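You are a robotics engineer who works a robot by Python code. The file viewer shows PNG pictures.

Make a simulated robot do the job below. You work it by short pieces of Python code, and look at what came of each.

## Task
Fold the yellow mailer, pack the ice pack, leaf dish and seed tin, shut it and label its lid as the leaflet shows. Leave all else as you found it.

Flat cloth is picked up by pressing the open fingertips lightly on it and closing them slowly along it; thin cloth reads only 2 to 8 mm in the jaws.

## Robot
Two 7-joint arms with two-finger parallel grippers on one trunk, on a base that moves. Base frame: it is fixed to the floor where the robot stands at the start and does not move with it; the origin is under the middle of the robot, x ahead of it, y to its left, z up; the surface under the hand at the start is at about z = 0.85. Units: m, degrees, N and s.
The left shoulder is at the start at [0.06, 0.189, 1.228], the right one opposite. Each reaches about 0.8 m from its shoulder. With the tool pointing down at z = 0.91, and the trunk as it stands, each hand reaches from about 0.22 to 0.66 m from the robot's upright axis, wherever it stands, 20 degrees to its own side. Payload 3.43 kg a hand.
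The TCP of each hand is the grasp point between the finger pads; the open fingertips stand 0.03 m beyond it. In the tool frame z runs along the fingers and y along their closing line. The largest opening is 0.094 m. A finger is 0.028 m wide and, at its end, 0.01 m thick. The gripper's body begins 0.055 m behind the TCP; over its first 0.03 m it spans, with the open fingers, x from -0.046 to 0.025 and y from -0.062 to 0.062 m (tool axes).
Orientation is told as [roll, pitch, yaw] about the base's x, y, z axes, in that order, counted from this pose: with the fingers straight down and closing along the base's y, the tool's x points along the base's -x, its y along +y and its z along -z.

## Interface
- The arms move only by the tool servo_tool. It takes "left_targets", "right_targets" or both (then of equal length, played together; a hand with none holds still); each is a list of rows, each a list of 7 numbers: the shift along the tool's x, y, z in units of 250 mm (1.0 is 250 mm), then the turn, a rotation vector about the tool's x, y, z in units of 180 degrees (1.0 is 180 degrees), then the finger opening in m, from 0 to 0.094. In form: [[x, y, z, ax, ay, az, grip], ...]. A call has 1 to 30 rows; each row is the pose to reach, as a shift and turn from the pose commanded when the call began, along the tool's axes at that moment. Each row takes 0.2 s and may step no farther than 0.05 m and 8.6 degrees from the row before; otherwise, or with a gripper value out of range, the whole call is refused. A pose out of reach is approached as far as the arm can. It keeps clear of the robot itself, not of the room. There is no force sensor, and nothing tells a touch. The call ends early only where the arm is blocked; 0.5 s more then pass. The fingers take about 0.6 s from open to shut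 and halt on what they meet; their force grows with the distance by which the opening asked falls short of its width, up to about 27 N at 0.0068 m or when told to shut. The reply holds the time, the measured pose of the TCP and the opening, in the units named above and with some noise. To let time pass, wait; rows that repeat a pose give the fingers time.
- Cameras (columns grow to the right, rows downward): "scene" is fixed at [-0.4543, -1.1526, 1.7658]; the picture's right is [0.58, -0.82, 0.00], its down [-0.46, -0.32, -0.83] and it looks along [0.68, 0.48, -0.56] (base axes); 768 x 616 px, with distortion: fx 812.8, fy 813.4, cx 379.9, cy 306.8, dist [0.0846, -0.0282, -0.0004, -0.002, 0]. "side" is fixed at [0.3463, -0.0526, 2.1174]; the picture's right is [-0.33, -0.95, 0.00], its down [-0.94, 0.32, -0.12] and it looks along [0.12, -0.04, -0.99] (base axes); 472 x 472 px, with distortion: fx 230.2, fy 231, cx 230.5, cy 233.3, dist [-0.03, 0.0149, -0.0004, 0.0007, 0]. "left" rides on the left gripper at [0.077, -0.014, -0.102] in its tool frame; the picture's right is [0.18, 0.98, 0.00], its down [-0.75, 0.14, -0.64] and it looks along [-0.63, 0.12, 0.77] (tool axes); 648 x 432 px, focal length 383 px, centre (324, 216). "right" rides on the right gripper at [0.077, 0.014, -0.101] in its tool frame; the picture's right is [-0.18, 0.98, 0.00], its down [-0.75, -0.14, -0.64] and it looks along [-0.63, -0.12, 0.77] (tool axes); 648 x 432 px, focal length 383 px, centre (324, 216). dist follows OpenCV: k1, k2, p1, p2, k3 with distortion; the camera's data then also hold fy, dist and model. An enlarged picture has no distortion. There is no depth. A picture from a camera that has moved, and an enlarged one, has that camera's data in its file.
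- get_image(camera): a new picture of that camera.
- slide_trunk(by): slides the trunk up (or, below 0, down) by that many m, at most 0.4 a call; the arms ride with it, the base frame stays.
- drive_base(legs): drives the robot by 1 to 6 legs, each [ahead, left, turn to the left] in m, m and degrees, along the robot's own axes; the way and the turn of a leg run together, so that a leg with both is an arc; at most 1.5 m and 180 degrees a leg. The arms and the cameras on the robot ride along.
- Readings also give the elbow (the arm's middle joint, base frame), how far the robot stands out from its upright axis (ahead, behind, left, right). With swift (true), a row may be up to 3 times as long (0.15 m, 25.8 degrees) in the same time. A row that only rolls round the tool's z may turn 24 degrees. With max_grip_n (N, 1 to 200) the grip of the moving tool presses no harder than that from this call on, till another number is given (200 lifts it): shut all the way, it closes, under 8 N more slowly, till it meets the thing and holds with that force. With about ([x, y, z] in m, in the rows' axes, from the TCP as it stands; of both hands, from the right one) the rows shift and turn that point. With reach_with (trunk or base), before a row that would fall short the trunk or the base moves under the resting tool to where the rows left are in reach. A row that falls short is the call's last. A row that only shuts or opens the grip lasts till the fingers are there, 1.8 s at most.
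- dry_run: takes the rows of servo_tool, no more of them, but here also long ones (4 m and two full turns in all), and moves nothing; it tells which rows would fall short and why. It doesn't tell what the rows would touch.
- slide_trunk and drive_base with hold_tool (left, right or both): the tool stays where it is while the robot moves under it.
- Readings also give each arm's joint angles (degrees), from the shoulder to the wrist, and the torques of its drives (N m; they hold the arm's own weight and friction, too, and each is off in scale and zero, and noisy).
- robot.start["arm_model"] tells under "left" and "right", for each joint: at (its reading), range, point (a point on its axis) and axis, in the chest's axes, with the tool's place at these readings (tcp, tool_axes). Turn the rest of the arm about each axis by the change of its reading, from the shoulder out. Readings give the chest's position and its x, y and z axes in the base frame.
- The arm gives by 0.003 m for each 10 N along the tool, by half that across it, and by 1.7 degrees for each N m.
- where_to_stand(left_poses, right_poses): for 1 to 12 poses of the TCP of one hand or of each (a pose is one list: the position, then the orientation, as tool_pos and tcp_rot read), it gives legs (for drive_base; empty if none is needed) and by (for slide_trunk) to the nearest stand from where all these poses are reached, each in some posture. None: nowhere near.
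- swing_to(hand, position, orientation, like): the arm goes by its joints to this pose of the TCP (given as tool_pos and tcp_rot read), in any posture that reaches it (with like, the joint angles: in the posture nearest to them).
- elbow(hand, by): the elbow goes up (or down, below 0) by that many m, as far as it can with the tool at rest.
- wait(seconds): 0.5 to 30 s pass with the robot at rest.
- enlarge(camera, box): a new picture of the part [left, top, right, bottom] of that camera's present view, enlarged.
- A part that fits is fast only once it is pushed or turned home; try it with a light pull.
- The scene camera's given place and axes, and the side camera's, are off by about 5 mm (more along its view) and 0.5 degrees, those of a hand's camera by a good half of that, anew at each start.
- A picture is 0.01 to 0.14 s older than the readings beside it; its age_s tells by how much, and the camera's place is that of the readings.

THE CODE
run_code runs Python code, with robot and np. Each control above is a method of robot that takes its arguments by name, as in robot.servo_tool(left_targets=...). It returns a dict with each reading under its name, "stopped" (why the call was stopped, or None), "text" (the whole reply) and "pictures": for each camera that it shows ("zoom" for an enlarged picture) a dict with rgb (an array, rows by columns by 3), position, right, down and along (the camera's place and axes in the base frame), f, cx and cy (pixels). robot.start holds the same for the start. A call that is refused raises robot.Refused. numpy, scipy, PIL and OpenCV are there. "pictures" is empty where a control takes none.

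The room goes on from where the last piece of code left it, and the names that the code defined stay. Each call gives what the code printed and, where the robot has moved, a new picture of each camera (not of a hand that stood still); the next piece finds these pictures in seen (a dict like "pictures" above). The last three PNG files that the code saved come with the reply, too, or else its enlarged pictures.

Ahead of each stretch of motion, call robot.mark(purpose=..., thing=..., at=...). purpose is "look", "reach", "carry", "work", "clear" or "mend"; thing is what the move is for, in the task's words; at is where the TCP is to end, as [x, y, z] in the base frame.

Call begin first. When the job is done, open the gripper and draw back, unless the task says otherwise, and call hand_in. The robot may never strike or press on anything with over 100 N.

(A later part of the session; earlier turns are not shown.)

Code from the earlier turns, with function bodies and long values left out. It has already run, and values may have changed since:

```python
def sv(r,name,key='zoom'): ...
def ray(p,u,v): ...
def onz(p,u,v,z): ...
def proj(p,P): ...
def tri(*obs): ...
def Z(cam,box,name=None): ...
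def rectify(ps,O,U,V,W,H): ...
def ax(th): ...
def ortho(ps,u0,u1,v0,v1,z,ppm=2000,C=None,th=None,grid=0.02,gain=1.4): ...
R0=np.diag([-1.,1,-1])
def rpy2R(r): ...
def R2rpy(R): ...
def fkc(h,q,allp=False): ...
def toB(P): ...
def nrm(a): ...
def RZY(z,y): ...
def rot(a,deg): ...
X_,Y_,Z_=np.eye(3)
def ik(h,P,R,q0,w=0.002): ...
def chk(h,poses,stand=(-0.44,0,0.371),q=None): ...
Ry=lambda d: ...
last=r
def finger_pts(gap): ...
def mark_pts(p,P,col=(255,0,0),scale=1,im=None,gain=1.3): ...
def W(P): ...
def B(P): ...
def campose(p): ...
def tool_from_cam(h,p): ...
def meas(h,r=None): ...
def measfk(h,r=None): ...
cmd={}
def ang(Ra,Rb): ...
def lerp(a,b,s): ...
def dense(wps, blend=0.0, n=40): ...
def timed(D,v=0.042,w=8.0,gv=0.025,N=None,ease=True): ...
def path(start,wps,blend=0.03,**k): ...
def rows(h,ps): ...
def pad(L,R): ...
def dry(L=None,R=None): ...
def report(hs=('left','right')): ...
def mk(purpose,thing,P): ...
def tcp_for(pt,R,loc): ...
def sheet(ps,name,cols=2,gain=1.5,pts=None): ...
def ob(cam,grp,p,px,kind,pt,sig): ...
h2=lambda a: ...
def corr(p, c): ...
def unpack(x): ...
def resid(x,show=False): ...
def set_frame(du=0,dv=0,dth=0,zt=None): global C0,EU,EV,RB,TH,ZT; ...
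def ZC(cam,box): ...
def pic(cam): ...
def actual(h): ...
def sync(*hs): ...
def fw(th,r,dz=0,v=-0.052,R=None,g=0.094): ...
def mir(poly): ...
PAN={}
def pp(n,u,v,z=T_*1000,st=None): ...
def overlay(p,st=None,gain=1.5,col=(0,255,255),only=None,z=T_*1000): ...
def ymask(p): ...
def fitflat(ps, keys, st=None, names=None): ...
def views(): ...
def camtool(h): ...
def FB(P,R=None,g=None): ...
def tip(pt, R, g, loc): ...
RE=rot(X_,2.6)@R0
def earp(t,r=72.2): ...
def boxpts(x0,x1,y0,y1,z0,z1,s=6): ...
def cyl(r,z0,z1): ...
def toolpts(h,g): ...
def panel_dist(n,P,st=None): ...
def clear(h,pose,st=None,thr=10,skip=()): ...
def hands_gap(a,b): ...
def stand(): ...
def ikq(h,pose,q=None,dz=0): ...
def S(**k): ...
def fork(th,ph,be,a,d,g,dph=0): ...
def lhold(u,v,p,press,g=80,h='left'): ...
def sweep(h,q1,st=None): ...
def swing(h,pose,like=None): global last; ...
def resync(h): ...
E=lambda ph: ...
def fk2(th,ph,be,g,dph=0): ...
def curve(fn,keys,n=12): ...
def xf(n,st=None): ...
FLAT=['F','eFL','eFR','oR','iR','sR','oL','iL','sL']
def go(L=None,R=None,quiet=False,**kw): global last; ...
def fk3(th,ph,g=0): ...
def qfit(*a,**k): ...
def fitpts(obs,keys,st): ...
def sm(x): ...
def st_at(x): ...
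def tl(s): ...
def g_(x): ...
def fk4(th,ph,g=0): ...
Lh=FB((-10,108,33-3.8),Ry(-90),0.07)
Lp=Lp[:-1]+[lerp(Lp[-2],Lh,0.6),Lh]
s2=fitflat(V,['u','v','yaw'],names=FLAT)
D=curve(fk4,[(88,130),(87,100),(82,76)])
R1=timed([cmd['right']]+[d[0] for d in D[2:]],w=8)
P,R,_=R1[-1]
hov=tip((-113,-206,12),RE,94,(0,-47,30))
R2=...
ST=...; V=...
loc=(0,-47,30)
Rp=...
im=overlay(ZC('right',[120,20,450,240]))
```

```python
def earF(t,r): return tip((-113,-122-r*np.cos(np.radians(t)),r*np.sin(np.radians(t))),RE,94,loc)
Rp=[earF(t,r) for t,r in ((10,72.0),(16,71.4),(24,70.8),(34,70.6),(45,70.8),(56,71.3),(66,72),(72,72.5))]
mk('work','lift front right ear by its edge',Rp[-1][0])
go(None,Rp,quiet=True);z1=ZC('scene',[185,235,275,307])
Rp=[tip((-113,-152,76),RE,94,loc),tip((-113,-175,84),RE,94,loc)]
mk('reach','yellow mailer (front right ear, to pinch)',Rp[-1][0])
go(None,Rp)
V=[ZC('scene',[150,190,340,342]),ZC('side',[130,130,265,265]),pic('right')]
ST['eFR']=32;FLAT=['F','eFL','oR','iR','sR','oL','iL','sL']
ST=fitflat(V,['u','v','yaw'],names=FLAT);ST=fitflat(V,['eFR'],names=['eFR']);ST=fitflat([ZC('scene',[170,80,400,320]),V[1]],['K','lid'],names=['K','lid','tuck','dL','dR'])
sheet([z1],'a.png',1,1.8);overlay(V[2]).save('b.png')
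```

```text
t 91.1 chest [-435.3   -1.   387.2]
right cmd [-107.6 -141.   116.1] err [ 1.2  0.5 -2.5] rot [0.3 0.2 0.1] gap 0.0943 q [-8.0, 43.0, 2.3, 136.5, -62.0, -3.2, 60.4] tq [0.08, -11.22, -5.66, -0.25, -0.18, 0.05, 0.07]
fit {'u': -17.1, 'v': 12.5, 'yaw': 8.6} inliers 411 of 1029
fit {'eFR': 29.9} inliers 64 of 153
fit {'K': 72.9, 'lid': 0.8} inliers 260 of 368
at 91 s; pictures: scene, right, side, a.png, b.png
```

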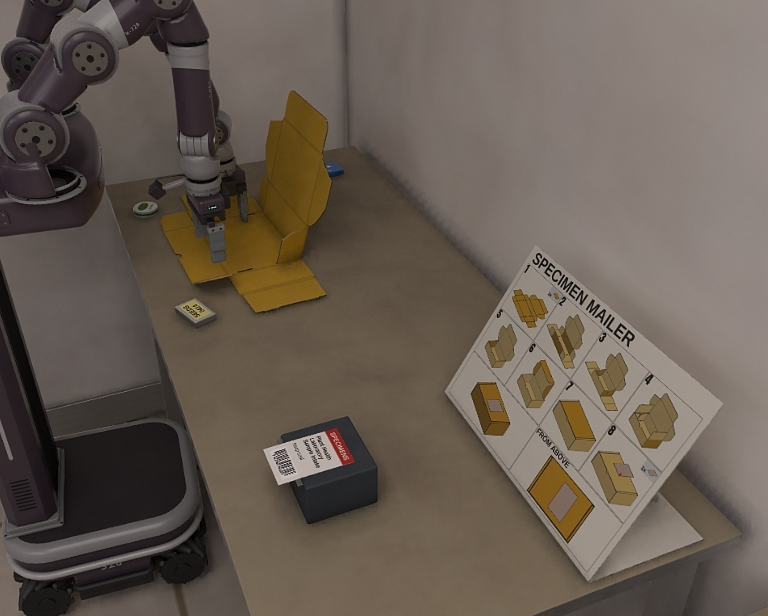

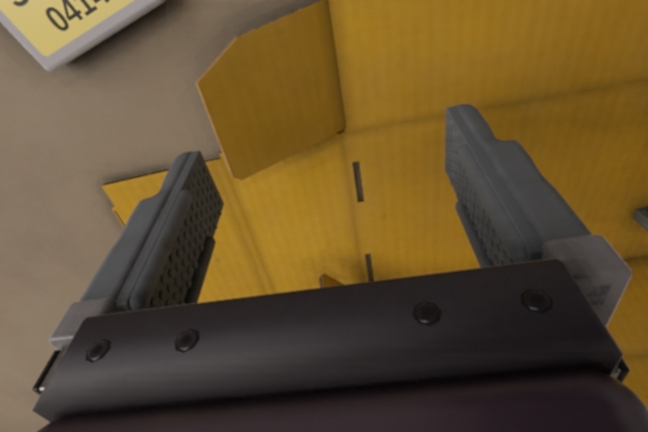

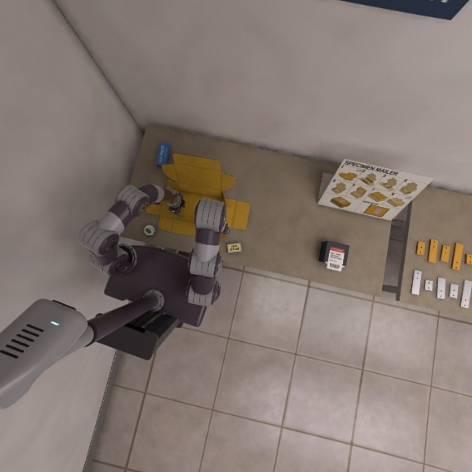

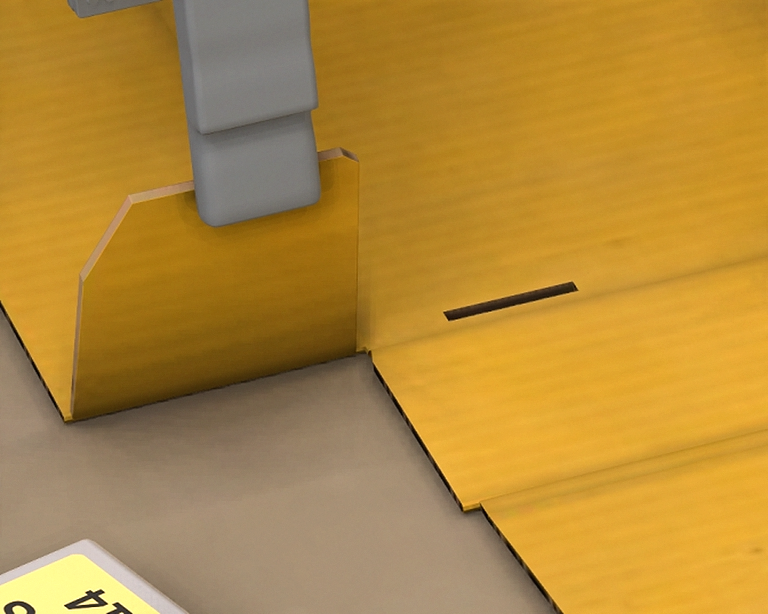

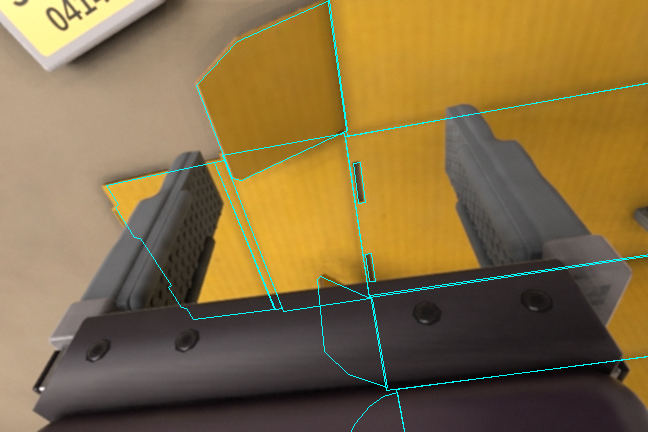

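```python
def forkF(th,ph,be,a,d,g):
    st=S(F=th,eFR=ph);Rn,t=xf('eFR',st);P=pp('eFR',-80.3-a,-122-d,1.25,st)
    z=Rn@np.array([np.sin(np.radians(be)),np.cos(np.radians(be)),0]);R=RZY(z,Rn[:,2])
    return (P-R[:,2]*0.03,R,g/1000),st
def tinclr(h,pose):
    Q=pose[0]+np.vstack(list(toolpts(h,pose[2]).values()))@pose[1].T
    return round(float(np.min(np.hypot(np.maximum(0,np.hypot(Q[:,0]+0.168,Q[:,1]+0.25)-0.045),np.maximum(0,Q[:,2]-0.02))))*1000)
sync('right')
Lh=FB((28,55,33-4.3),Ry(-90),0.05)
keysF=[(0,42),(20,40),(45,30),(70,14),(90,0),(110,-8),(126,-14),(140,-19)]
q=np.array([10,60,20,80,-90,-50,70.])
for k in keysF:
    ps_,st=forkF(*k,22,42,26,0);q,e=ikq('right',ps_,q);print(k,np.round(q),round(e,1),clear('right',ps_,st,thr=18,skip=[('f+','eFR'),('f-','eFR')]),tinclr('right',ps_),clear('left',Lh,st,thr=12,skip=['table','floor']))
Rp=path('right',[forkF(0,42,22,42+50*0.375,26+50*0.93,40)[0],forkF(0,39,22,42+14*0.375,26+14*0.93,40)[0]],blend=0.02)
print([clear('right',p,thr=6) for p in Rp])
P,R,g=cmd['left']
Lp=path('left',[(P+[0,0,0.016],R,0.066),(Lh[0]+[0,0,0.016],Lh[1],0.05),Lh],blend=0.006,v=0.025)
dry(Lp,Rp)
q=None
for p in Rp: q,e=ikq('right',p,q)
print(q)
```

```text
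sync right [-1.3  0.6 -2.1]
(0, 42) [ 33.  54.  40. 103. -89. -50.  49.] 0.0 ['f+/table 15', 'f-/table 8'] 9 []
(20, 40) [  26.   55.   28.  106. -105.  -44.   86.] 0.0 [] 35 []
(45, 30) [  24.   64.   16.   97. -128.  -55.  133.] 0.0 [] 44 []
(70, 14) [  25.   75.   11.   88. -131.  -69.  164.] 0.0 [] 35 []
(90, 0) [  29.   87.  -12.  107. -121.  -66.  171.] 28.8 [] 25 []
(110, -8) [  29.   84.  -12.  119. -105.  -58.  171.] 74.8 [] 41 []
(126, -14) [ 27.  82. -12. 127. -90. -53. 171.] 106.9 [] 59 []
(140, -19) [ 24.  80. -12. 133. -77. -49. 171.] 134.1 ['f+/oR 18'] 73 ['f-/F 8']
[[], [], [], ['f-/eFR 2'], ['f-/eFR 1'], ['f-/eFR 0'], ['f-/eFR 4'], ['f-/table -1']]
dry 8 rows: every row is in reach
[ 37.4753  68.2747  15.8787 116.9053 -92.1425 -50.4279  46.8603]
at 91 s; pictures: scene, side
```

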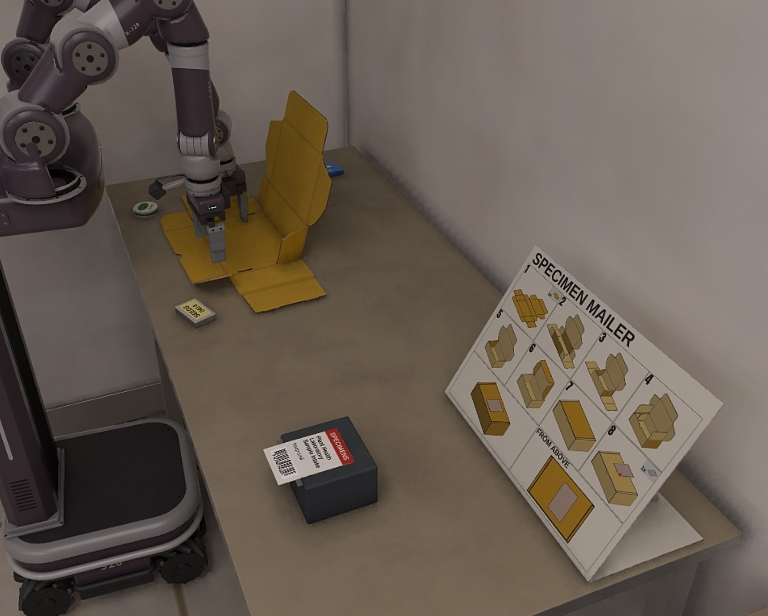

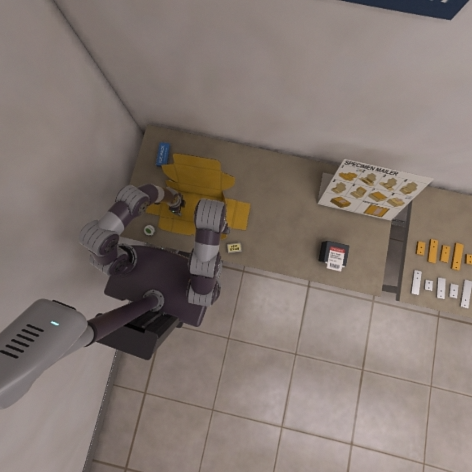

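```python
for be_ in (10,18):
  q=np.array([30,55,40,100,-90,-50,50.])
  for k in [(0,46),(20,42),(40,32),(58,16),(70,2),(76,-4)]:
    ps_,st=forkF(*k,be_,46,27,0);q,e=ikq('right',ps_,q);print(be_,k,np.round(q),round(e,1),clear('right',ps_,st,thr=15,skip=[('f+','eFR'),('f-','eFR')]),tinclr('right',ps_))
be_=15
def fF(th,ph,s=0,g=0): return forkF(th,ph,be_,46+s*np.sin(np.radians(be_)),27+s*np.cos(np.radians(be_)),g)
Rp=path('right',[fF(0,46,75,60)[0],fF(0,39,50,40)[0],fF(0,38,14,30)[0]],blend=0.02,v=0.03)
print([(clear('right',p,thr=5),tinclr('right',p)) for p in Rp])
R2=[fF(0,41,9,22)[0],fF(0,44,3,16)[0],fF(0,46,0,12)[0]]
print([(clear('right',p,thr=5),tinclr('right',p)) for p in R2])
```

```text
10 (0, 46) [  27.   52.   34.  105. -100.  -42.   64.] 0.0 ['f-/table 12'] 24
10 (20, 42) [  22.   58.   22.  100. -125.  -47.  107.] 0.0 [] 41
10 (40, 32) [  22.   69.   14.   88. -137.  -65.  137.] 0.0 [] 43
10 (58, 16) [  27.   81.   11.   80. -135.  -79.  154.] 0.0 ['body/table 11'] 28
10 (70, 2) [  31.   84.   12.   80. -128.  -83.  163.] 0.0 ['body/table 3'] 8
10 (76, -4) [  33.   84.   13.   81. -125.  -82.  167.] 0.0 ['body/table 4'] 0
18 (0, 46) [ 30.  50.  41. 105. -88. -45.  50.] 0.0 ['f-/table 11'] 19
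18 (20, 42) [  24.   54.   27.  105. -112.  -43.   93.] 0.0 [] 40
18 (40, 32) [  24.   64.   18.   96. -130.  -56.  130.] 0.0 [] 43
18 (58, 16) [  27.   74.   14.   88. -131.  -70.  150.] 0.0 [] 29
18 (70, 2) [  31.   77.   14.   87. -125.  -73.  160.] 0.0 [] 11
18 (76, -4) [  33.   77.   15.   89. -122.  -73.  165.] 0.0 [] 1
[([], 61), ([], 49), ([], 39), ([], 32), ([], 26), ([], 21), ([], 9), (['f-/eFR 4'], 6), (['f-/table 4', 'f-/eFR 3'], 7)]
[(['f-/eFR 0'], 14), (['f-/eFR 0'], 19), (['f-/eFR 0'], 21)]
at 91 s; pictures: none, as the robot has not moved
```

```python
be_=20
def fF(th,ph,s=0,g=0): return forkF(th,ph,be_,44+s*np.sin(np.radians(be_)),27+s*np.cos(np.radians(be_)),g)
Rp=path('right',[fF(0,48,78,60)[0],fF(0,41,52,44)[0],fF(0,41,18,42)[0]],blend=0.02,v=0.03)
print([(clear('right',p,thr=5),tinclr('right',p)) for p in Rp])
Lh=FB((30,55,33-4.3),Ry(-90),0.046);P,R,g=cmd['left']
Lp=path('left',[(P+[0,0,0.016],R,0.066),(Lh[0]+[0,0,0.016],Lh[1],0.046),Lh],blend=0.006,v=0.025)
Lp=[cmd['left']]*(len(Rp)-len(Lp)-1)+Lp[:-1]+[lerp(Lp[-2],Lh,0.6),Lh]
if dry(Lp,Rp):
    mk('reach','yellow mailer (front right ear between the fingers)',Rp[-1][0])
    go(Lp,Rp)
    V=[ZC('scene',[150,190,340,342]),ZC('side',[130,130,265,265]),pic('right')]
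    ST=fitflat(V,['u','v','yaw'],names=FLAT);print(camtool('right')[0]*1000)
    overlay(V[2]).save('b.png')
```

```text
[([], 61), ([], 50), ([], 41), ([], 34), ([], 29), ([], 24), ([], 9), ([], 4), (['f-/table 4', 'f-/eFR 5'], 4)]
dry 9 rows: every row is in reach
t 94.3 chest [-435.6   -3.3  387.9]
left cmd [ 4.4 71.3 28.7] err [ 1.3 -1.2  3. ] rot [ 0.  -0.1 -0.1] gap 0.0464 q [-17.2, 37.2, 56.8, 60.7, -0.1, 25.1, -64.3] tq [-0.44, -13.09, -7.32, -2.55, -0.06, 0.12, -0.19]
right cmd [-129.9 -183.    48.6] err [ 1.7 -0.9  0.1] rot [-0.   0.1  0.2] gap 0.042 q [37.0, 66.2, 14.5, 119.3, -93.0, -47.9, 47.7] tq [-0.09, -11.75, -5.01, 1.86, -0.55, -0.78, 0.05]
fit {'u': -17.4, 'v': 12.5, 'yaw': 8.7} inliers 324 of 1029
[-130.9014 -183.2748   49.7579]
at 94 s; pictures: scene, right, left, side, b.png
```

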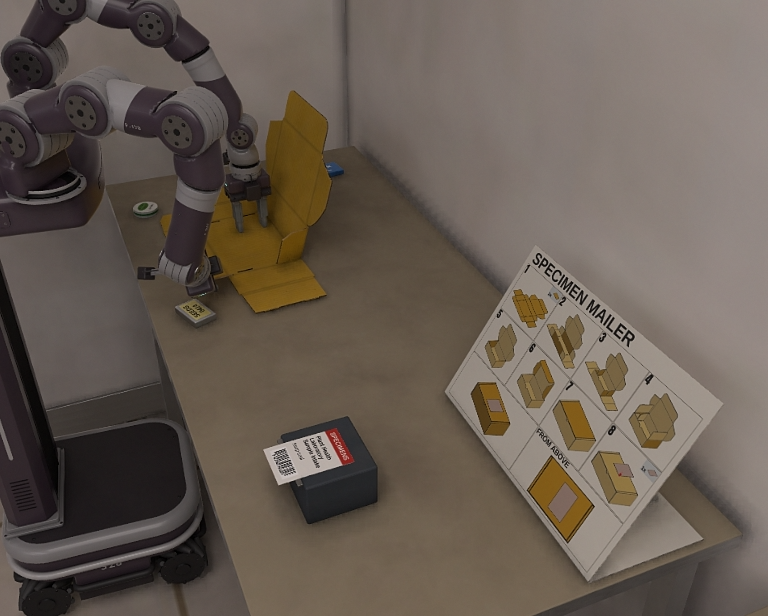

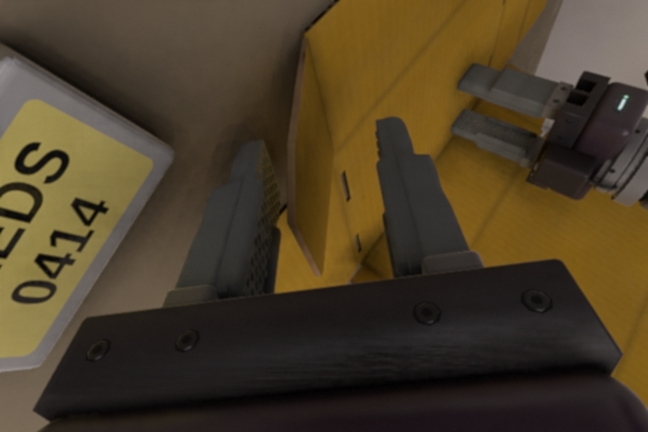

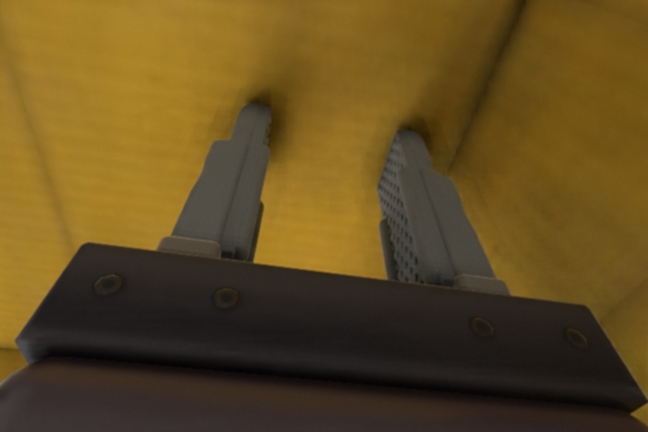

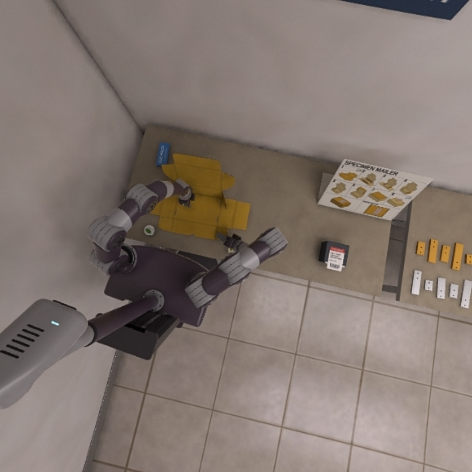

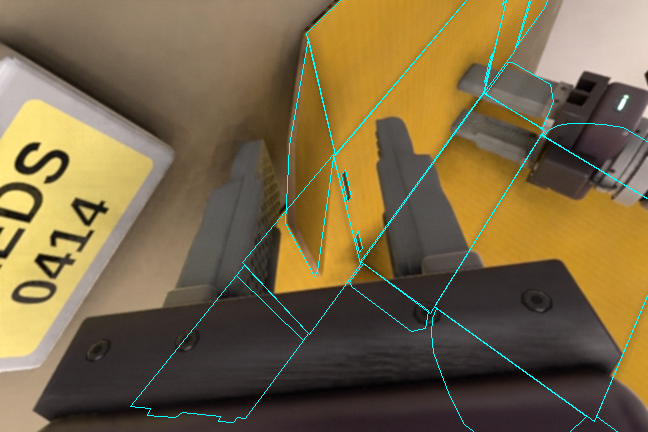

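```python
Rp=[fF(0,43,11,34)[0],fF(0,45,5,24)[0],fF(0,46,0,16)[0],fF(0,46,0,11)[0],fF(0,46,0,0)[0]]
mk('reach','yellow mailer (front right ear)',Rp[-1][0])
go(None,Rp)
def grasp_in(h,n):
    P,R=camtool(h);Rn,t=xf(n);return Rn.T@(P+R[:,2]*0.03-t)*1000,Rn.T@R
ST['eFR']=46;print(grasp_in('right','eFR'))
if last['right_finger_gap']<0.0078:
    D=curve(fF,[(0,46),(20,42),(40,32),(58,16),(71,3)])
    Rp=timed([cmd['right']]+[d[0] for d in D[2:]],v=0.02,w=7)
    if dry(None,Rp):
        mk('work','fold front wall up by its ear',Rp[-1][0]);go(None,Rp)
        ST['F']=70;ST['eFR']=3
        V=[ZC('scene',[140,170,340,330]),ZC('side',[130,130,265,265]),pic('right')]
        FLAT=['oR','iR','sR','oL','iL','sL','K','lid','tuck','dL','dR'];ST['K']=71
        ST=fitflat(V[:2],['u','v','yaw','K'],names=FLAT)
        overlay(V[0]).save('a.png')
```

```text
t 96.2 chest [-435.6   -3.4  387.9]
right cmd [-126.3 -166.3   41. ] err [ 1.7 -0.9  1. ] rot [-0.   0.5  0.1] gap 0.0066 q [30.8, 64.0, 17.5, 120.7, -80.9, -46.6, 40.5] tq [-0.39, -12.34, -4.7, 2.43, -0.71, -1.14, 0.0]
(array([-123.7614, -149.6703,    2.6789]), array([[-0.942 ,  0.0057,  0.3356],
       [ 0.3356, -0.001 ,  0.942 ],
       [ 0.0057,  1.    , -0.001 ]]))
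dry 14 rows: every row is in reach
t 99.3 chest [-435.7   -3.4  387.9]
right cmd [ -84.9 -176.9   53.5] err [1.6 0.  1.3] rot [0.7 0.3 1. ] gap 0.0066 q [30.3, 84.0, -2.5, 97.5, -126.0, -71.3, 160.6] tq [0.51, -14.78, -6.59, 0.55, 0.36, -1.04, 0.29]
fit {'u': -15.9, 'v': 12.8, 'yaw': 8.8, 'K': 71.8} inliers 312 of 828
at 99 s; pictures: scene, right, side, a.png
```

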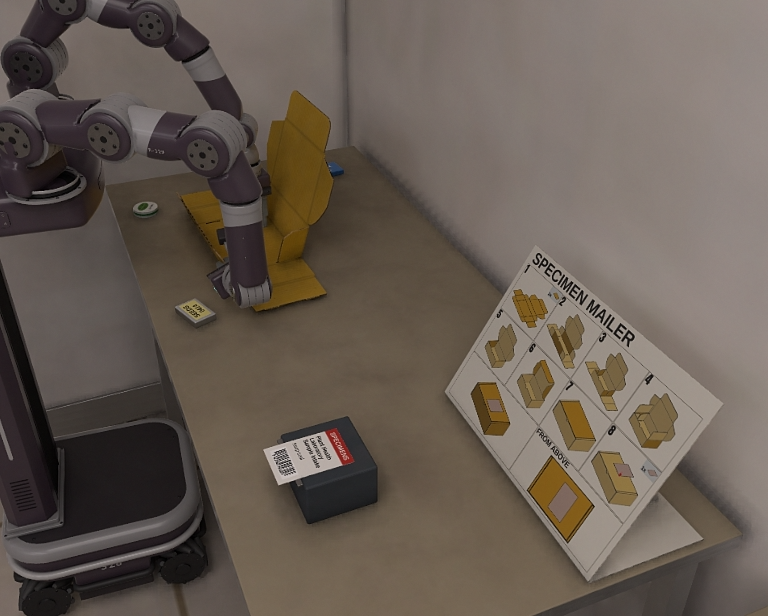

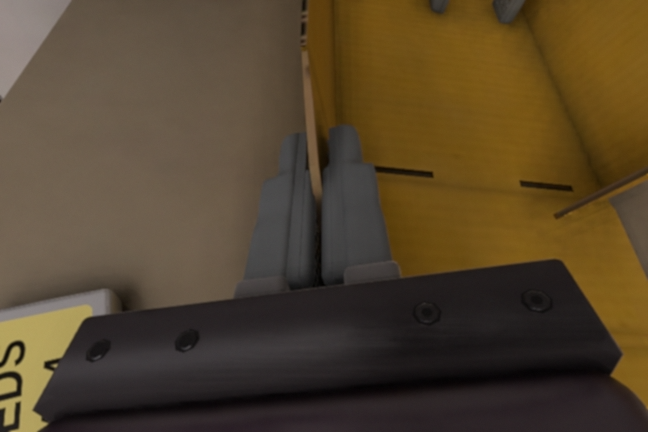

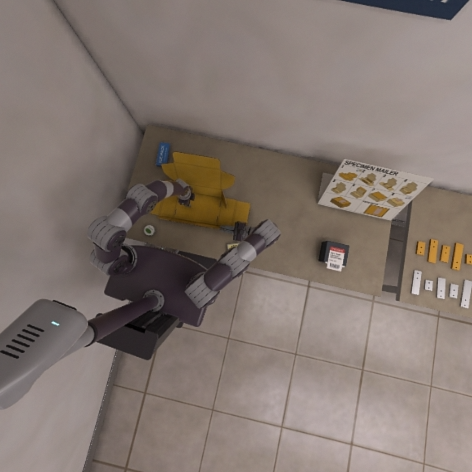

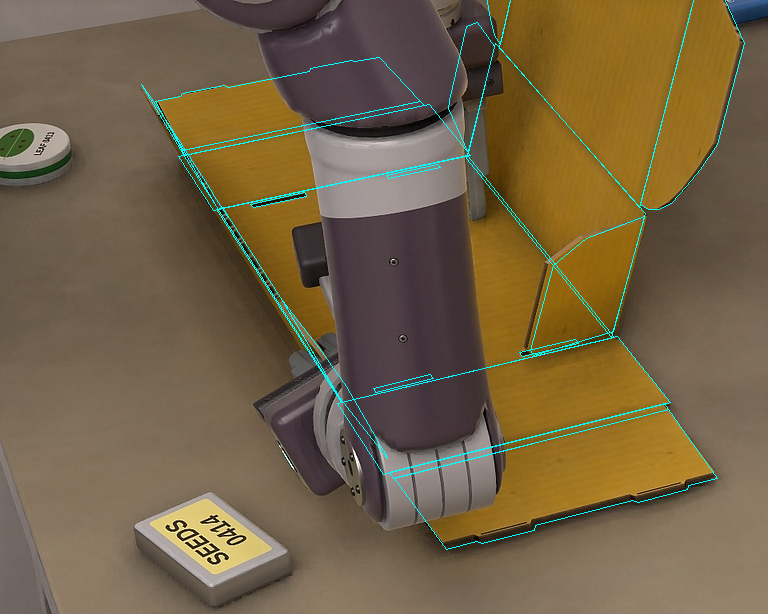

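```python
D=curve(fF,[(71,3),(58,12),(46,20)])
R1=timed([cmd['right']]+[d[0] for d in D[2:]],v=0.03,w=8)
P,R,_=R1[-1]
RP=Ry(90)
pre=tip((-165,-48,45),RP,0,(0,-12,30))
R2=path((P,R,0.007),[(P-R[:,2]*0.003,R,0.04),(P-R[:,2]*0.05+[0,0,0.012],R,0.055),FB((-165,-150,125),rot(Z_,45)@rot(X_,25)@R0,0.03),(pre[0]+[0,0,0.04],pre[1],0.0),pre],blend=0.025)
print([clear('right',p,S(F=33,eFR=12),thr=8) for p in R2])
if dry(None,R1+R2):
    P,R,g=cmd['left'];Lp=[(P+[0,0,-0.0013],R,g)]
    mk('clear','yellow mailer (let go of front right ear)',R1[-1][0]);go(Lp,R1,quiet=True)
    mk('reach','yellow mailer (front wall)',pre[0]);go(None,R2);report(['left'])
    ST.update(F=32,eFR=12)
    V=[ZC('scene',[140,170,340,330]),ZC('side',[130,130,265,265]),pic('right')]
    ST=fitflat(V[:2],['u','v','yaw','K'],names=FLAT);ST=fitflat(V,['F'],names=['F','eFL']);ST=fitflat(V[:2],['eFR'],names=['eFR'])
    overlay(V[0]).save('a.png');overlay(V[2]).save('b.png')
```

```text
[['f-/eFR 0'], ['f-/eFR 0'], ['f-/eFR 1'], ['f-/eFR 3'], ['f-/eFR 6'], ['f-/eFR 7'], [], [], [], [], [], [], [], [], [], [], [], [], [], [], []]
dry 26 rows: every row is in reach
t 105.3 chest [-435.7   -1.7  387.5]
right cmd [-183.5  -61.8   75. ] err [ 2.5 -1.2  1.1] rot [-0.2  0.4  0.3] gap 0.0 q [-32.9, 13.6, 60.3, 106.2, -116.6, -0.2, 50.6] tq [0.48, -8.93, -6.96, -0.67, -0.24, -0.02, 0.13]
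left cmd [ 4.4 71.3 27.4] err [ 1.7 -0.6  5.9] rot [-0.1 -0.1  0. ] gap 0.0459 q [-17.2, 37.3, 56.7, 60.6, 0.1, 25.3, -64.5] tq [0.08, -10.77, -6.06, -2.59, -0.17, 0.17, -0.25]
fit {'u': -16.7, 'v': 12.0, 'yaw': 8.8, 'K': 71.6} inliers 331 of 828
fit {'F': 31.7} inliers 68 of 339
fit {'eFR': 22.9} inliers 65 of 102
at 105 s; pictures: scene, right, side, a.png, b.png
```

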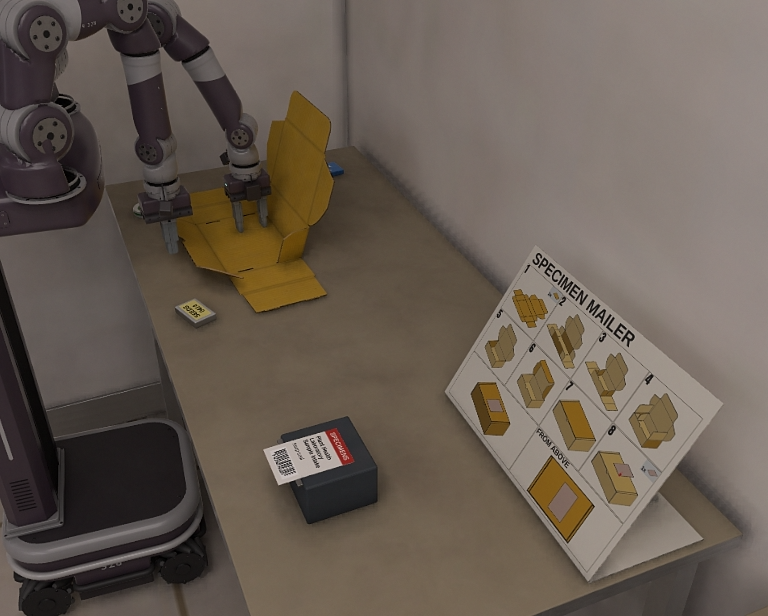

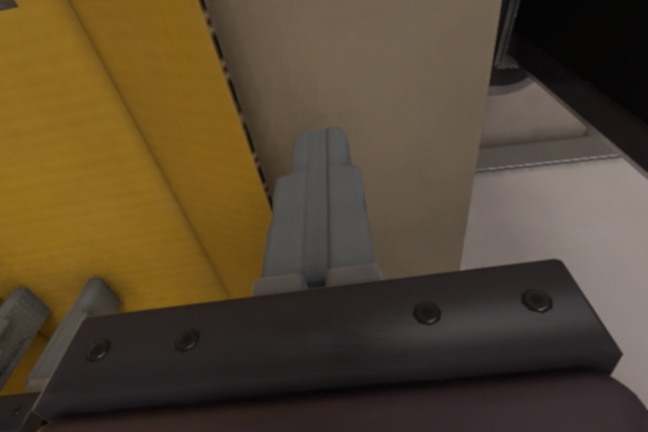

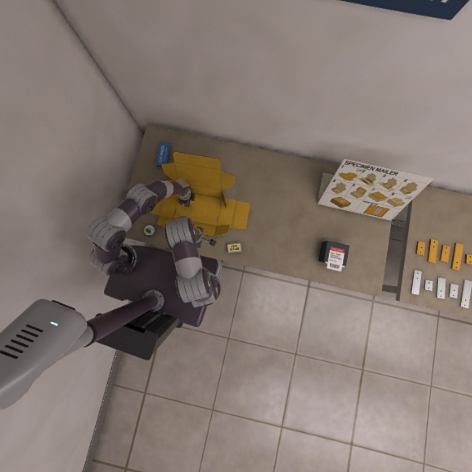

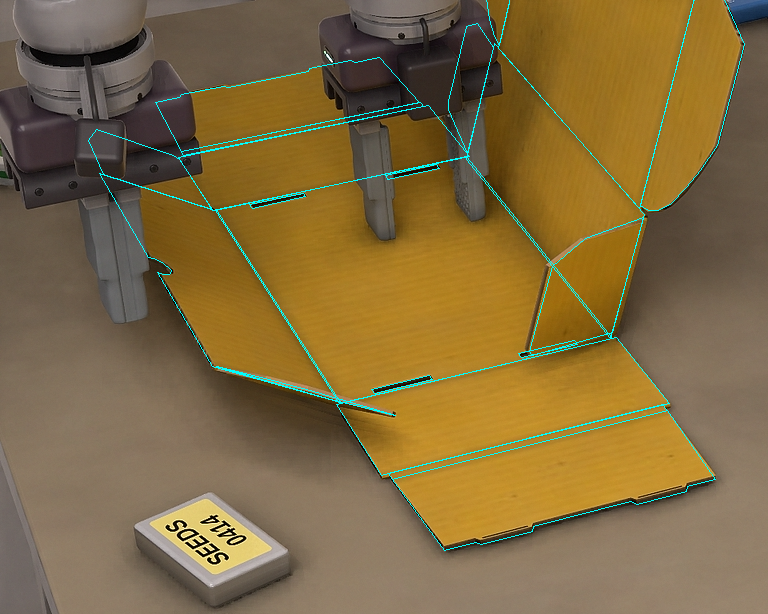

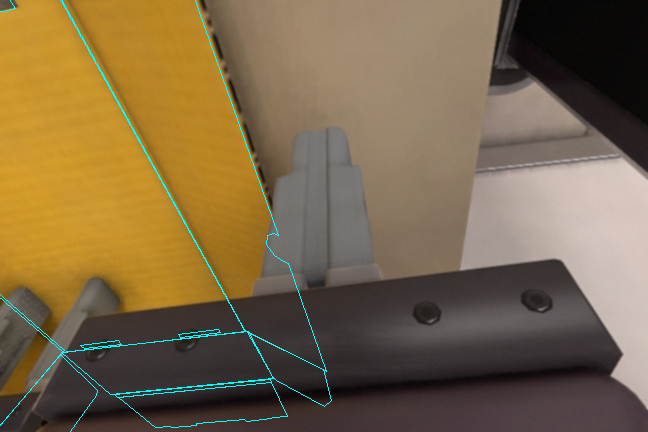

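```python
sync('right')
def pushF(th,v=-48,da=0):
    st=S(F=th);R=xf('floor')[0]@RP
    if th<=90: return (pp('F',-158.2+da,v,0,st)-R@np.array([0,-0.010,0.016]),R,0.0)
    k=min(1,(th-90)/25);return (pp('F',-144.2+da,v,0,st)-R@np.array([0,-0.010+0.001*k,0.030-0.001*k]),R,0.0)
p0=pushF(31);p0=(p0[0]-xf('floor')[0]@[0.003,0,0],p0[1],0)
Rp=path('right',[p0],v=0.02)+timed([p0]+[pushF(t,da=min(2,(t-32)/8)) for t in np.linspace(32,112,41)],v=0.013)
if dry(None,Rp):
    mk('work','fold front wall over',Rp[-1][0]);go(None,Rp)
    ST.update(F=110)
    V=[ZC('scene',[160,180,340,324]),ZC('side',[130,130,265,265]),pic('right')]
    s2=fitflat(V[:2],['u','v','yaw'],names=FLAT)
    overlay(V[0],s2).save('a.png');overlay(V[2],s2).save('b.png')
```

```text
sync right [ 1.7 -1.   1.3]
dry 13 rows: every row is in reach
t 109.4 chest [-436.5   -0.8  393.4]
right cmd [-76.  -45.7  88.2] err [-3.4  0.8 -0.1] rot [1.  0.7 0.3] gap 0.0 q [-25.0, 58.1, -11.6, 128.9, -164.9, -4.8, 91.1] tq [0.95, -13.3, -8.08, -3.67, -0.09, 1.42, 0.16]
fit {'u': -3.3, 'v': 17.0, 'yaw': 12.0} inliers 262 of 828
at 109 s; pictures: scene, right, side, a.png, b.png
```

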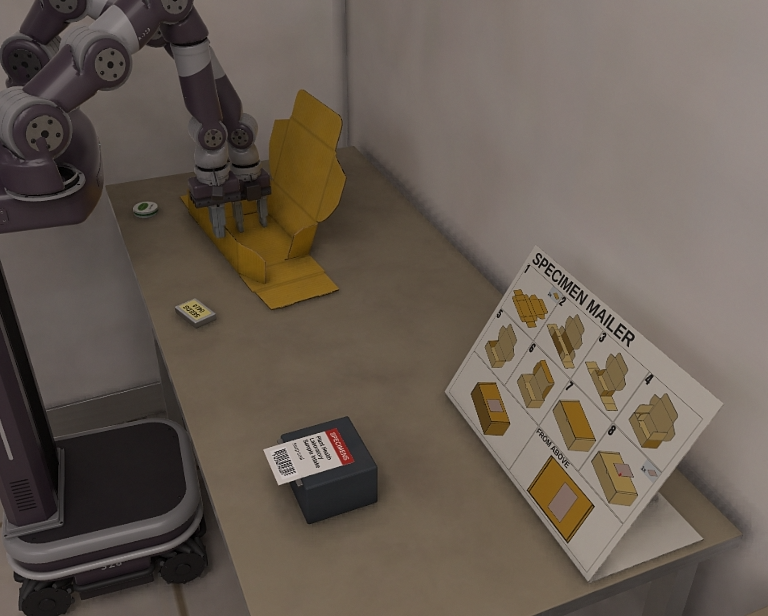

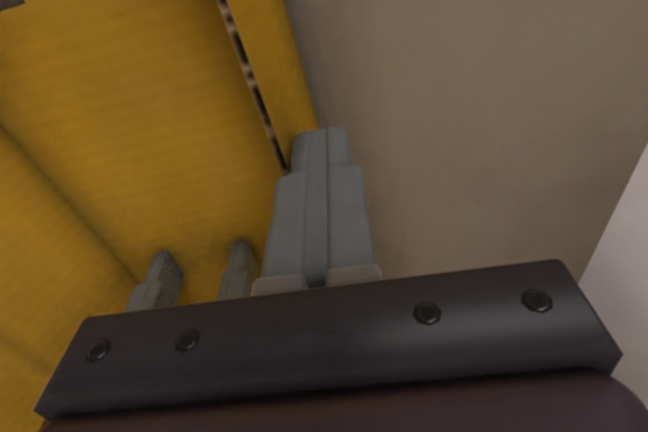

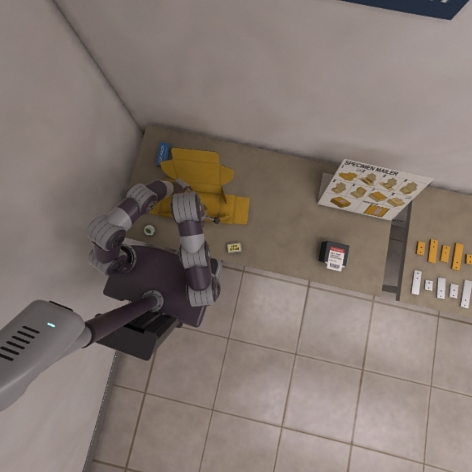

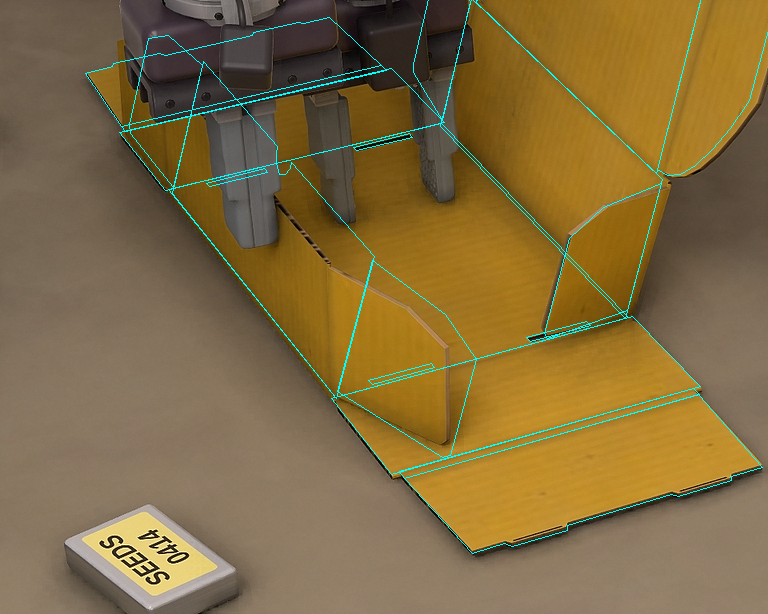

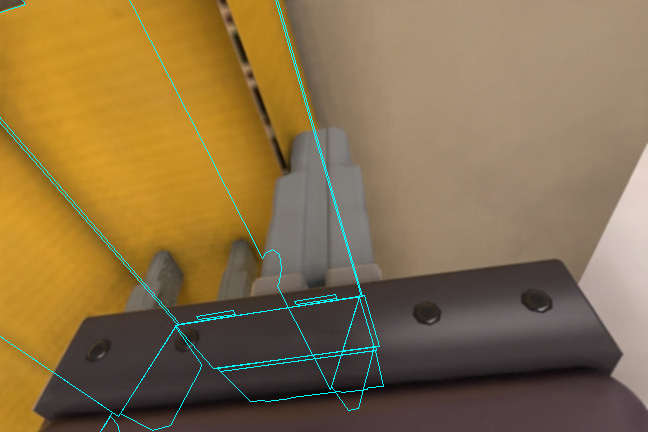

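```python
ST=dict(s2);ST['F']=92
def junc(th,s=0,g=0,be=56,a=36,d=-15):
    st=S(F=th,eFR=0);Rn,t=xf('F',st);b=np.radians(be)
    P=pp('F',-80.3-a-s*np.sin(b),-122-d-s*np.cos(b),1.25,st)
    R=RZY(Rn@np.array([np.sin(b),np.cos(b),0]),-Rn[:,2])
    return (P-R[:,2]*0.03,R,g/1000),st
q=np.array([10,50,50,110,-60,-50,-120.])
for th in (40,50,60,80,100,120,135,146):
    ps_,st=junc(th);q,e=ikq('right',ps_,q);print(th,np.round(q),round(e,1),np.round(ps_[1][:,0],2),clear('right',ps_,st,thr=18,skip=[('f+','eFR'),('f-','eFR'),('f+','F'),('f-','F')]),tinclr('right',ps_),round(hands_gap(cmd['left'],ps_)),clear('left',cmd['left'],st,thr=15,skip=['floor','table']))
report()
```

```text
40 [ 25.  59.  45. 104. -65. -67. -94.] 0.0 [ 0.59 -0.72 -0.36] ['f+/table 12'] 11 141 []
50 [ 20.  54.  40. 108. -63. -58. -82.] 0.0 [ 0.52 -0.74 -0.43] ['f+/table 16'] 29 136 []
60 [ 16.  51.  34. 111. -67. -49. -68.] 0.0 [ 0.45 -0.75 -0.48] [] 45 131 []
80 [ 10.  55.  18. 111. -93. -35. -23.] 0.0 [ 0.27 -0.79 -0.55] [] 75 124 []
100 [   5.   63.    6.  100. -132.  -42.   31.] 0.0 [ 0.08 -0.83 -0.55] [] 102 121 []
120 [   3.   77.   -1.   80. -151.  -64.   62.] 0.0 [-0.1  -0.87 -0.48] ['body/eKR 12'] 126 121 []
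135 [   1.   93.   -7.   59. -156.  -86.   78.] 0.0 [-0.21 -0.89 -0.4 ] ['body/eKR 0', 'f-/table 14', 'f-/floor 12', 'f-/eKR 15', 'f-/oR 13'] 140 121 ['f-/F 4']
146 [   1.  116.  -12.   20. -154. -114.   93.] 0.3 [-0.28 -0.91 -0.31] ['body/table 12', 'body/eKR 0', 'body/oR 10', 'wrist/eKR 10', 'wrist/dR 9', 'f+/table 17', 'f+/floor 15', 'f+/eKR 10', 'f+/oR 15', 'f-/table 9', 'f-/floor 6', 'f-/eKR 0', 'f-/oR 8'] 143 123 ['f-/F 0']
left cmd [ 4.4 71.3 27.4] err [1.7 0.2 5.7] rot [-0.1 -0.1  0. ] gap 0.0458 q [-17.1, 38.5, 56.6, 59.9, 0.0, 24.9, -64.4] tq [-0.9, -10.13, -5.44, -1.41, 0.07, 0.39, -0.21]
right cmd [-76.  -45.7  88.2] err [-3.4  0.8 -0.1] rot [1.  0.7 0.3] gap 0.0 q [-25.0, 58.1, -11.6, 128.9, -164.9, -4.8, 91.1] tq [0.95, -13.3, -8.08, -3.67, -0.09, 1.42, 0.16]
at 109 s; pictures: none, as the robot has not moved
```

```python
def junc(th,s=0,g=0,be=50,a=40,d=-19):
    st=S(F=th,eFR=0);Rn,t=xf('F',st);b=np.radians(be)
    P=pp('F',-80.3-a-s*np.sin(b),-122-d-s*np.cos(b),1.25,st)
    R=RZY(Rn@np.array([np.sin(b),np.cos(b),0]),-Rn[:,2])
    return (P-R[:,2]*0.03,R,g/1000),st
q=np.array([10,50,50,110,-60,-50,-120.])
for th in (48,80,110,122):
    ps_,st=junc(th);q,e=ikq('right',ps_,q);print(th,np.round(q),round(e,1),clear('right',ps_,st,thr=18,skip=[('f+','eFR'),('f-','eFR'),('f+','F'),('f-','F')]),tinclr('right',ps_))
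P,R,g=cmd['right'];eu=xf('floor')[0][:,0]
pj=junc(48,62,50)[0]
Rp=path('right',[(P-eu*0.028+[0,0,0.006],R,0),(P-eu*0.062+[0,-0.02,0.035],lerp(cmd['right'],pj,0.2)[1],0.01),(pj[0]+[0.01,0,0.025],lerp(cmd['right'],pj,0.85)[1],0.045),pj],blend=0.02,v=0.03)
print([(clear('right',p,S(F=42,eFR=23),thr=8),tinclr('right',p)) for p in Rp])
if dry(None,Rp):
    mk('reach','yellow mailer (front wall corner)',pj[0]);go(None,Rp)
    ST.update(F=42,eFR=23)
    V=[ZC('scene',[150,170,350,330]),ZC('side',[130,130,265,265]),pic('right')]
    ST=fitflat(V[:2],['u','v','yaw','K'],names=FLAT);ST=fitflat(V,['F'],names=['F','eFL'])
    overlay(V[2]).save('b.png')
```

```text
48 [ 24.  58.  38. 106. -73. -59. -79.] 0.0 ['f+/table 18'] 23
80 [  12.   56.   19.  107. -100.  -41.  -19.] 0.0 [] 69
110 [   6.   70.    6.   87. -140.  -56.   45.] 0.0 [] 105
122 [   4.   79.    1.   75. -148.  -70.   62.] 0.0 ['body/eKR 7'] 118
[([], 158), ([], 146), ([], 136), ([], 122), ([], 107), ([], 92), ([], 79), ([], 65), ([], 45), ([], 37)]
dry 10 rows: right hand would fall short: row 5, 6, 7, 8, 9, 10 (row 5: joint 2, 7 at its end (1 is at the shoulder); short by 0.016 m and 6.0 degrees; another posture of the arm reaches the last pose; with reach_with the robot looks for a place from which the rows are in reach)
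at 109 s; pictures: scene, side
```

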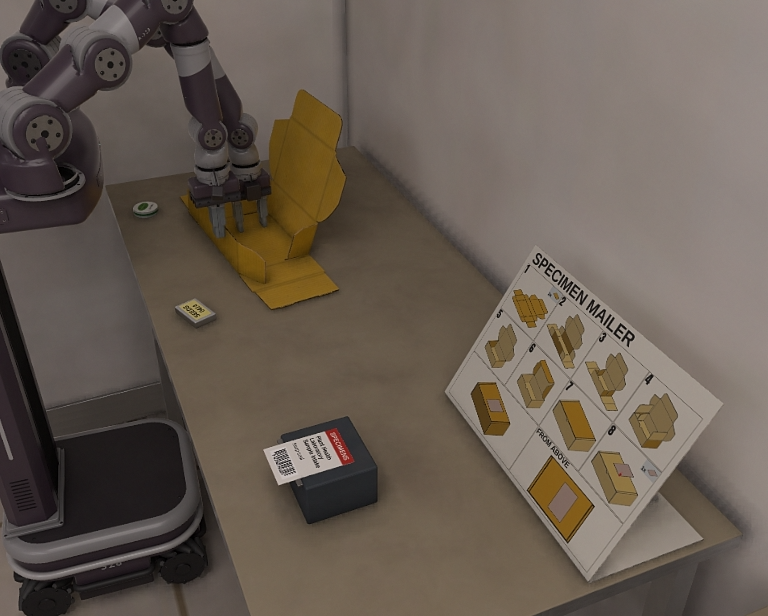

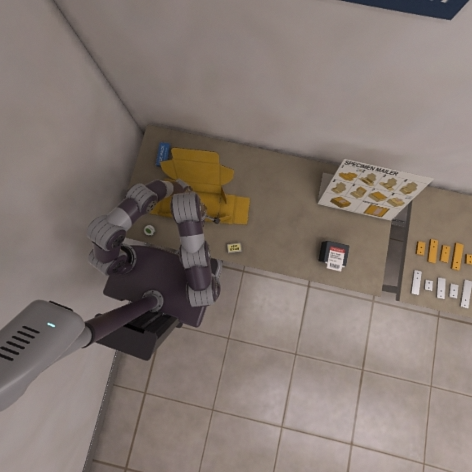

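```python
import inspect, time
print(ST)
print(PAN)
report()
p1=ZC('scene',[120,60,440,340]); p2=ZC('side',[110,110,300,300])
```

```text
{'F': 92, 'K': 71.5880275741639, 'lid': 0.849101526798762, 'tuck': 0.0, 'eKL': -10, 'eFL': 0.0, 'dL': 0.0, 'oL': 0.0, 'sL': 0.0, 'iL': 0.0, 'eKR': 60, 'eFR': 22.941901921317452, 'dR': 0.0, 'oR': 0.0, 'sR': 0.0, 'iR': 0.0, 'u': -3.293549008255738, 'v': 16.966415628023967, 'yaw': 12.038846677760233, 'z': 0.0, 'roll': 0.0, 'pitch': 0.0}
{'floor': (None, None, None, [(-80.3, -123.5), (80.3, -123.5), (80.3, 123.5), (-80.3, 123.5)]), 'F': ('floor', (-80.3, 0), (0, 1), [(-80.3, -122), (-158.2, -122), (-158.2, -10), (-155, -10), (-150, -7), (-147, 0), (-150, 7), (-155, 10), (-158.2, 10), (-158.2, 122), (-80.3, 122)]), 'K': ('floor', (80.3, 0), (0, -1), [(80.3, -122), (158.2, -122), (158.2, 122), (80.3, 122)]), 'lid': ('K', (158.2, 0), (0, -1), [(158.2, -114.5), (316, -114.5), (316, 114.5), (158.2, 114.5)]), 'tuck': ('lid', (316, 0), (0, -1), [(316, -109.5), (365, -109.5), (376, -106.5), (383.5, -99), (386.3, -88), (386.3, 88), (383.5, 99), (376, 106.5), (365, 109.5), (316, 109.5)]), 'eKL': ('K', (0, 122), (1, 0), [(84, 122), (84, 195), (87.5, 199), (139.5, 199), (151.5, 174), (155.8, 122)]), 'eFL': ('F', (0, 122), (1, 0), [(-84, 122), (-84, 195), (-87.5, 199), (-139.5, 199), (-151.5, 174), (-155.8, 122)]), 'dL': ('lid', (0, 114.5), (1, 0), [(160.5, 114.5), (162, 125), (168, 137), (178, 149), (192, 160), (208, 171), (227.5, 181.6), (285.3, 181.6), (309, 114.5)]), 'oL': ('floor', (0, 123.5), (1, 0), [(-82.2, 123.5), (-82.2, 202), (82.2, 202), (82.2, 123.5)]), 'sL': ('oL', (0, 202), (1, 0), [(-78.5, 202), (-78.5, 208.5), (78.5, 208.5), (78.5, 202)]), 'iL': ('sL', (0, 208.5), (1, 0), [(-78.3, 208.5), (-75.3, 283.3), (-59, 283.3), (-57, 287), (-29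, 287), (-27, 283.3), (27, 283.3), (29, 287), (57, 287), (59, 283.3), (75.3, 283.3), (78.3, 208.5)]), 'eKR': ('K', (0, -122), (-1, 0), [(84, -122), (84, -195), (87.5, -199), (139.5, -199), (151.5, -174), (155.8, -122)]), 'eFR': ('F', (0, -122), (-1, 0), [(-84, -122), (-84, -195), (-87.5, -199), (-139.5, -199), (-151.5, -174), (-155.8, -122)]), 'dR': ('lid', (0, -114.5), (-1, 0), [(160.5, -114.5), (162, -125), (168, -137), (178, -149), (192, -160), (208, -171), (227.5, -181.6), (285.3, -181.6), (309, -114.5)]), 'oR': ('floor', (0, -123.5), (-1, 0), [(-82.2, -123.5), (-82.2, -202), (82.2, -202), (82.2, -123.5)]), 'sR': ('oR', (0, -202), (-1, 0), [(-78.5, -202), (-78.5, -208.5), (78.5, -208.5), (78.5, -202)]), 'iR': ('sR', (0, -208.5), (-1, 0), [(-78.3, -208.5), (-75.3, -283.3), (-59, -283.3), (-57, -287), (-29, -287), (-27, -283.3), (27, -283.3), (29, -287), (57, -287), (59, -283.3), (75.3, -283.3), (78.3, -208.5)])}
left cmd [ 4.4 71.3 27.4] err [1.7 0.2 5.7] rot [-0.1 -0.1  0. ] gap 0.0458 q [-17.1, 38.5, 56.6, 59.9, 0.0, 24.9, -64.4] tq [-0.9, -10.13, -5.44, -1.41, 0.07, 0.39, -0.21]
right cmd [-76.  -45.7  88.2] err [-3.4  0.8 -0.1] rot [1.  0.7 0.3] gap 0.0 q [-25.0, 58.1, -11.6, 128.9, -164.9, -4.8, 91.1] tq [0.95, -13.3, -8.08, -3.67, -0.09, 1.42, 0.16]
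at 109 s; pictures: 357_zoom.png, 358_zoom.png
```

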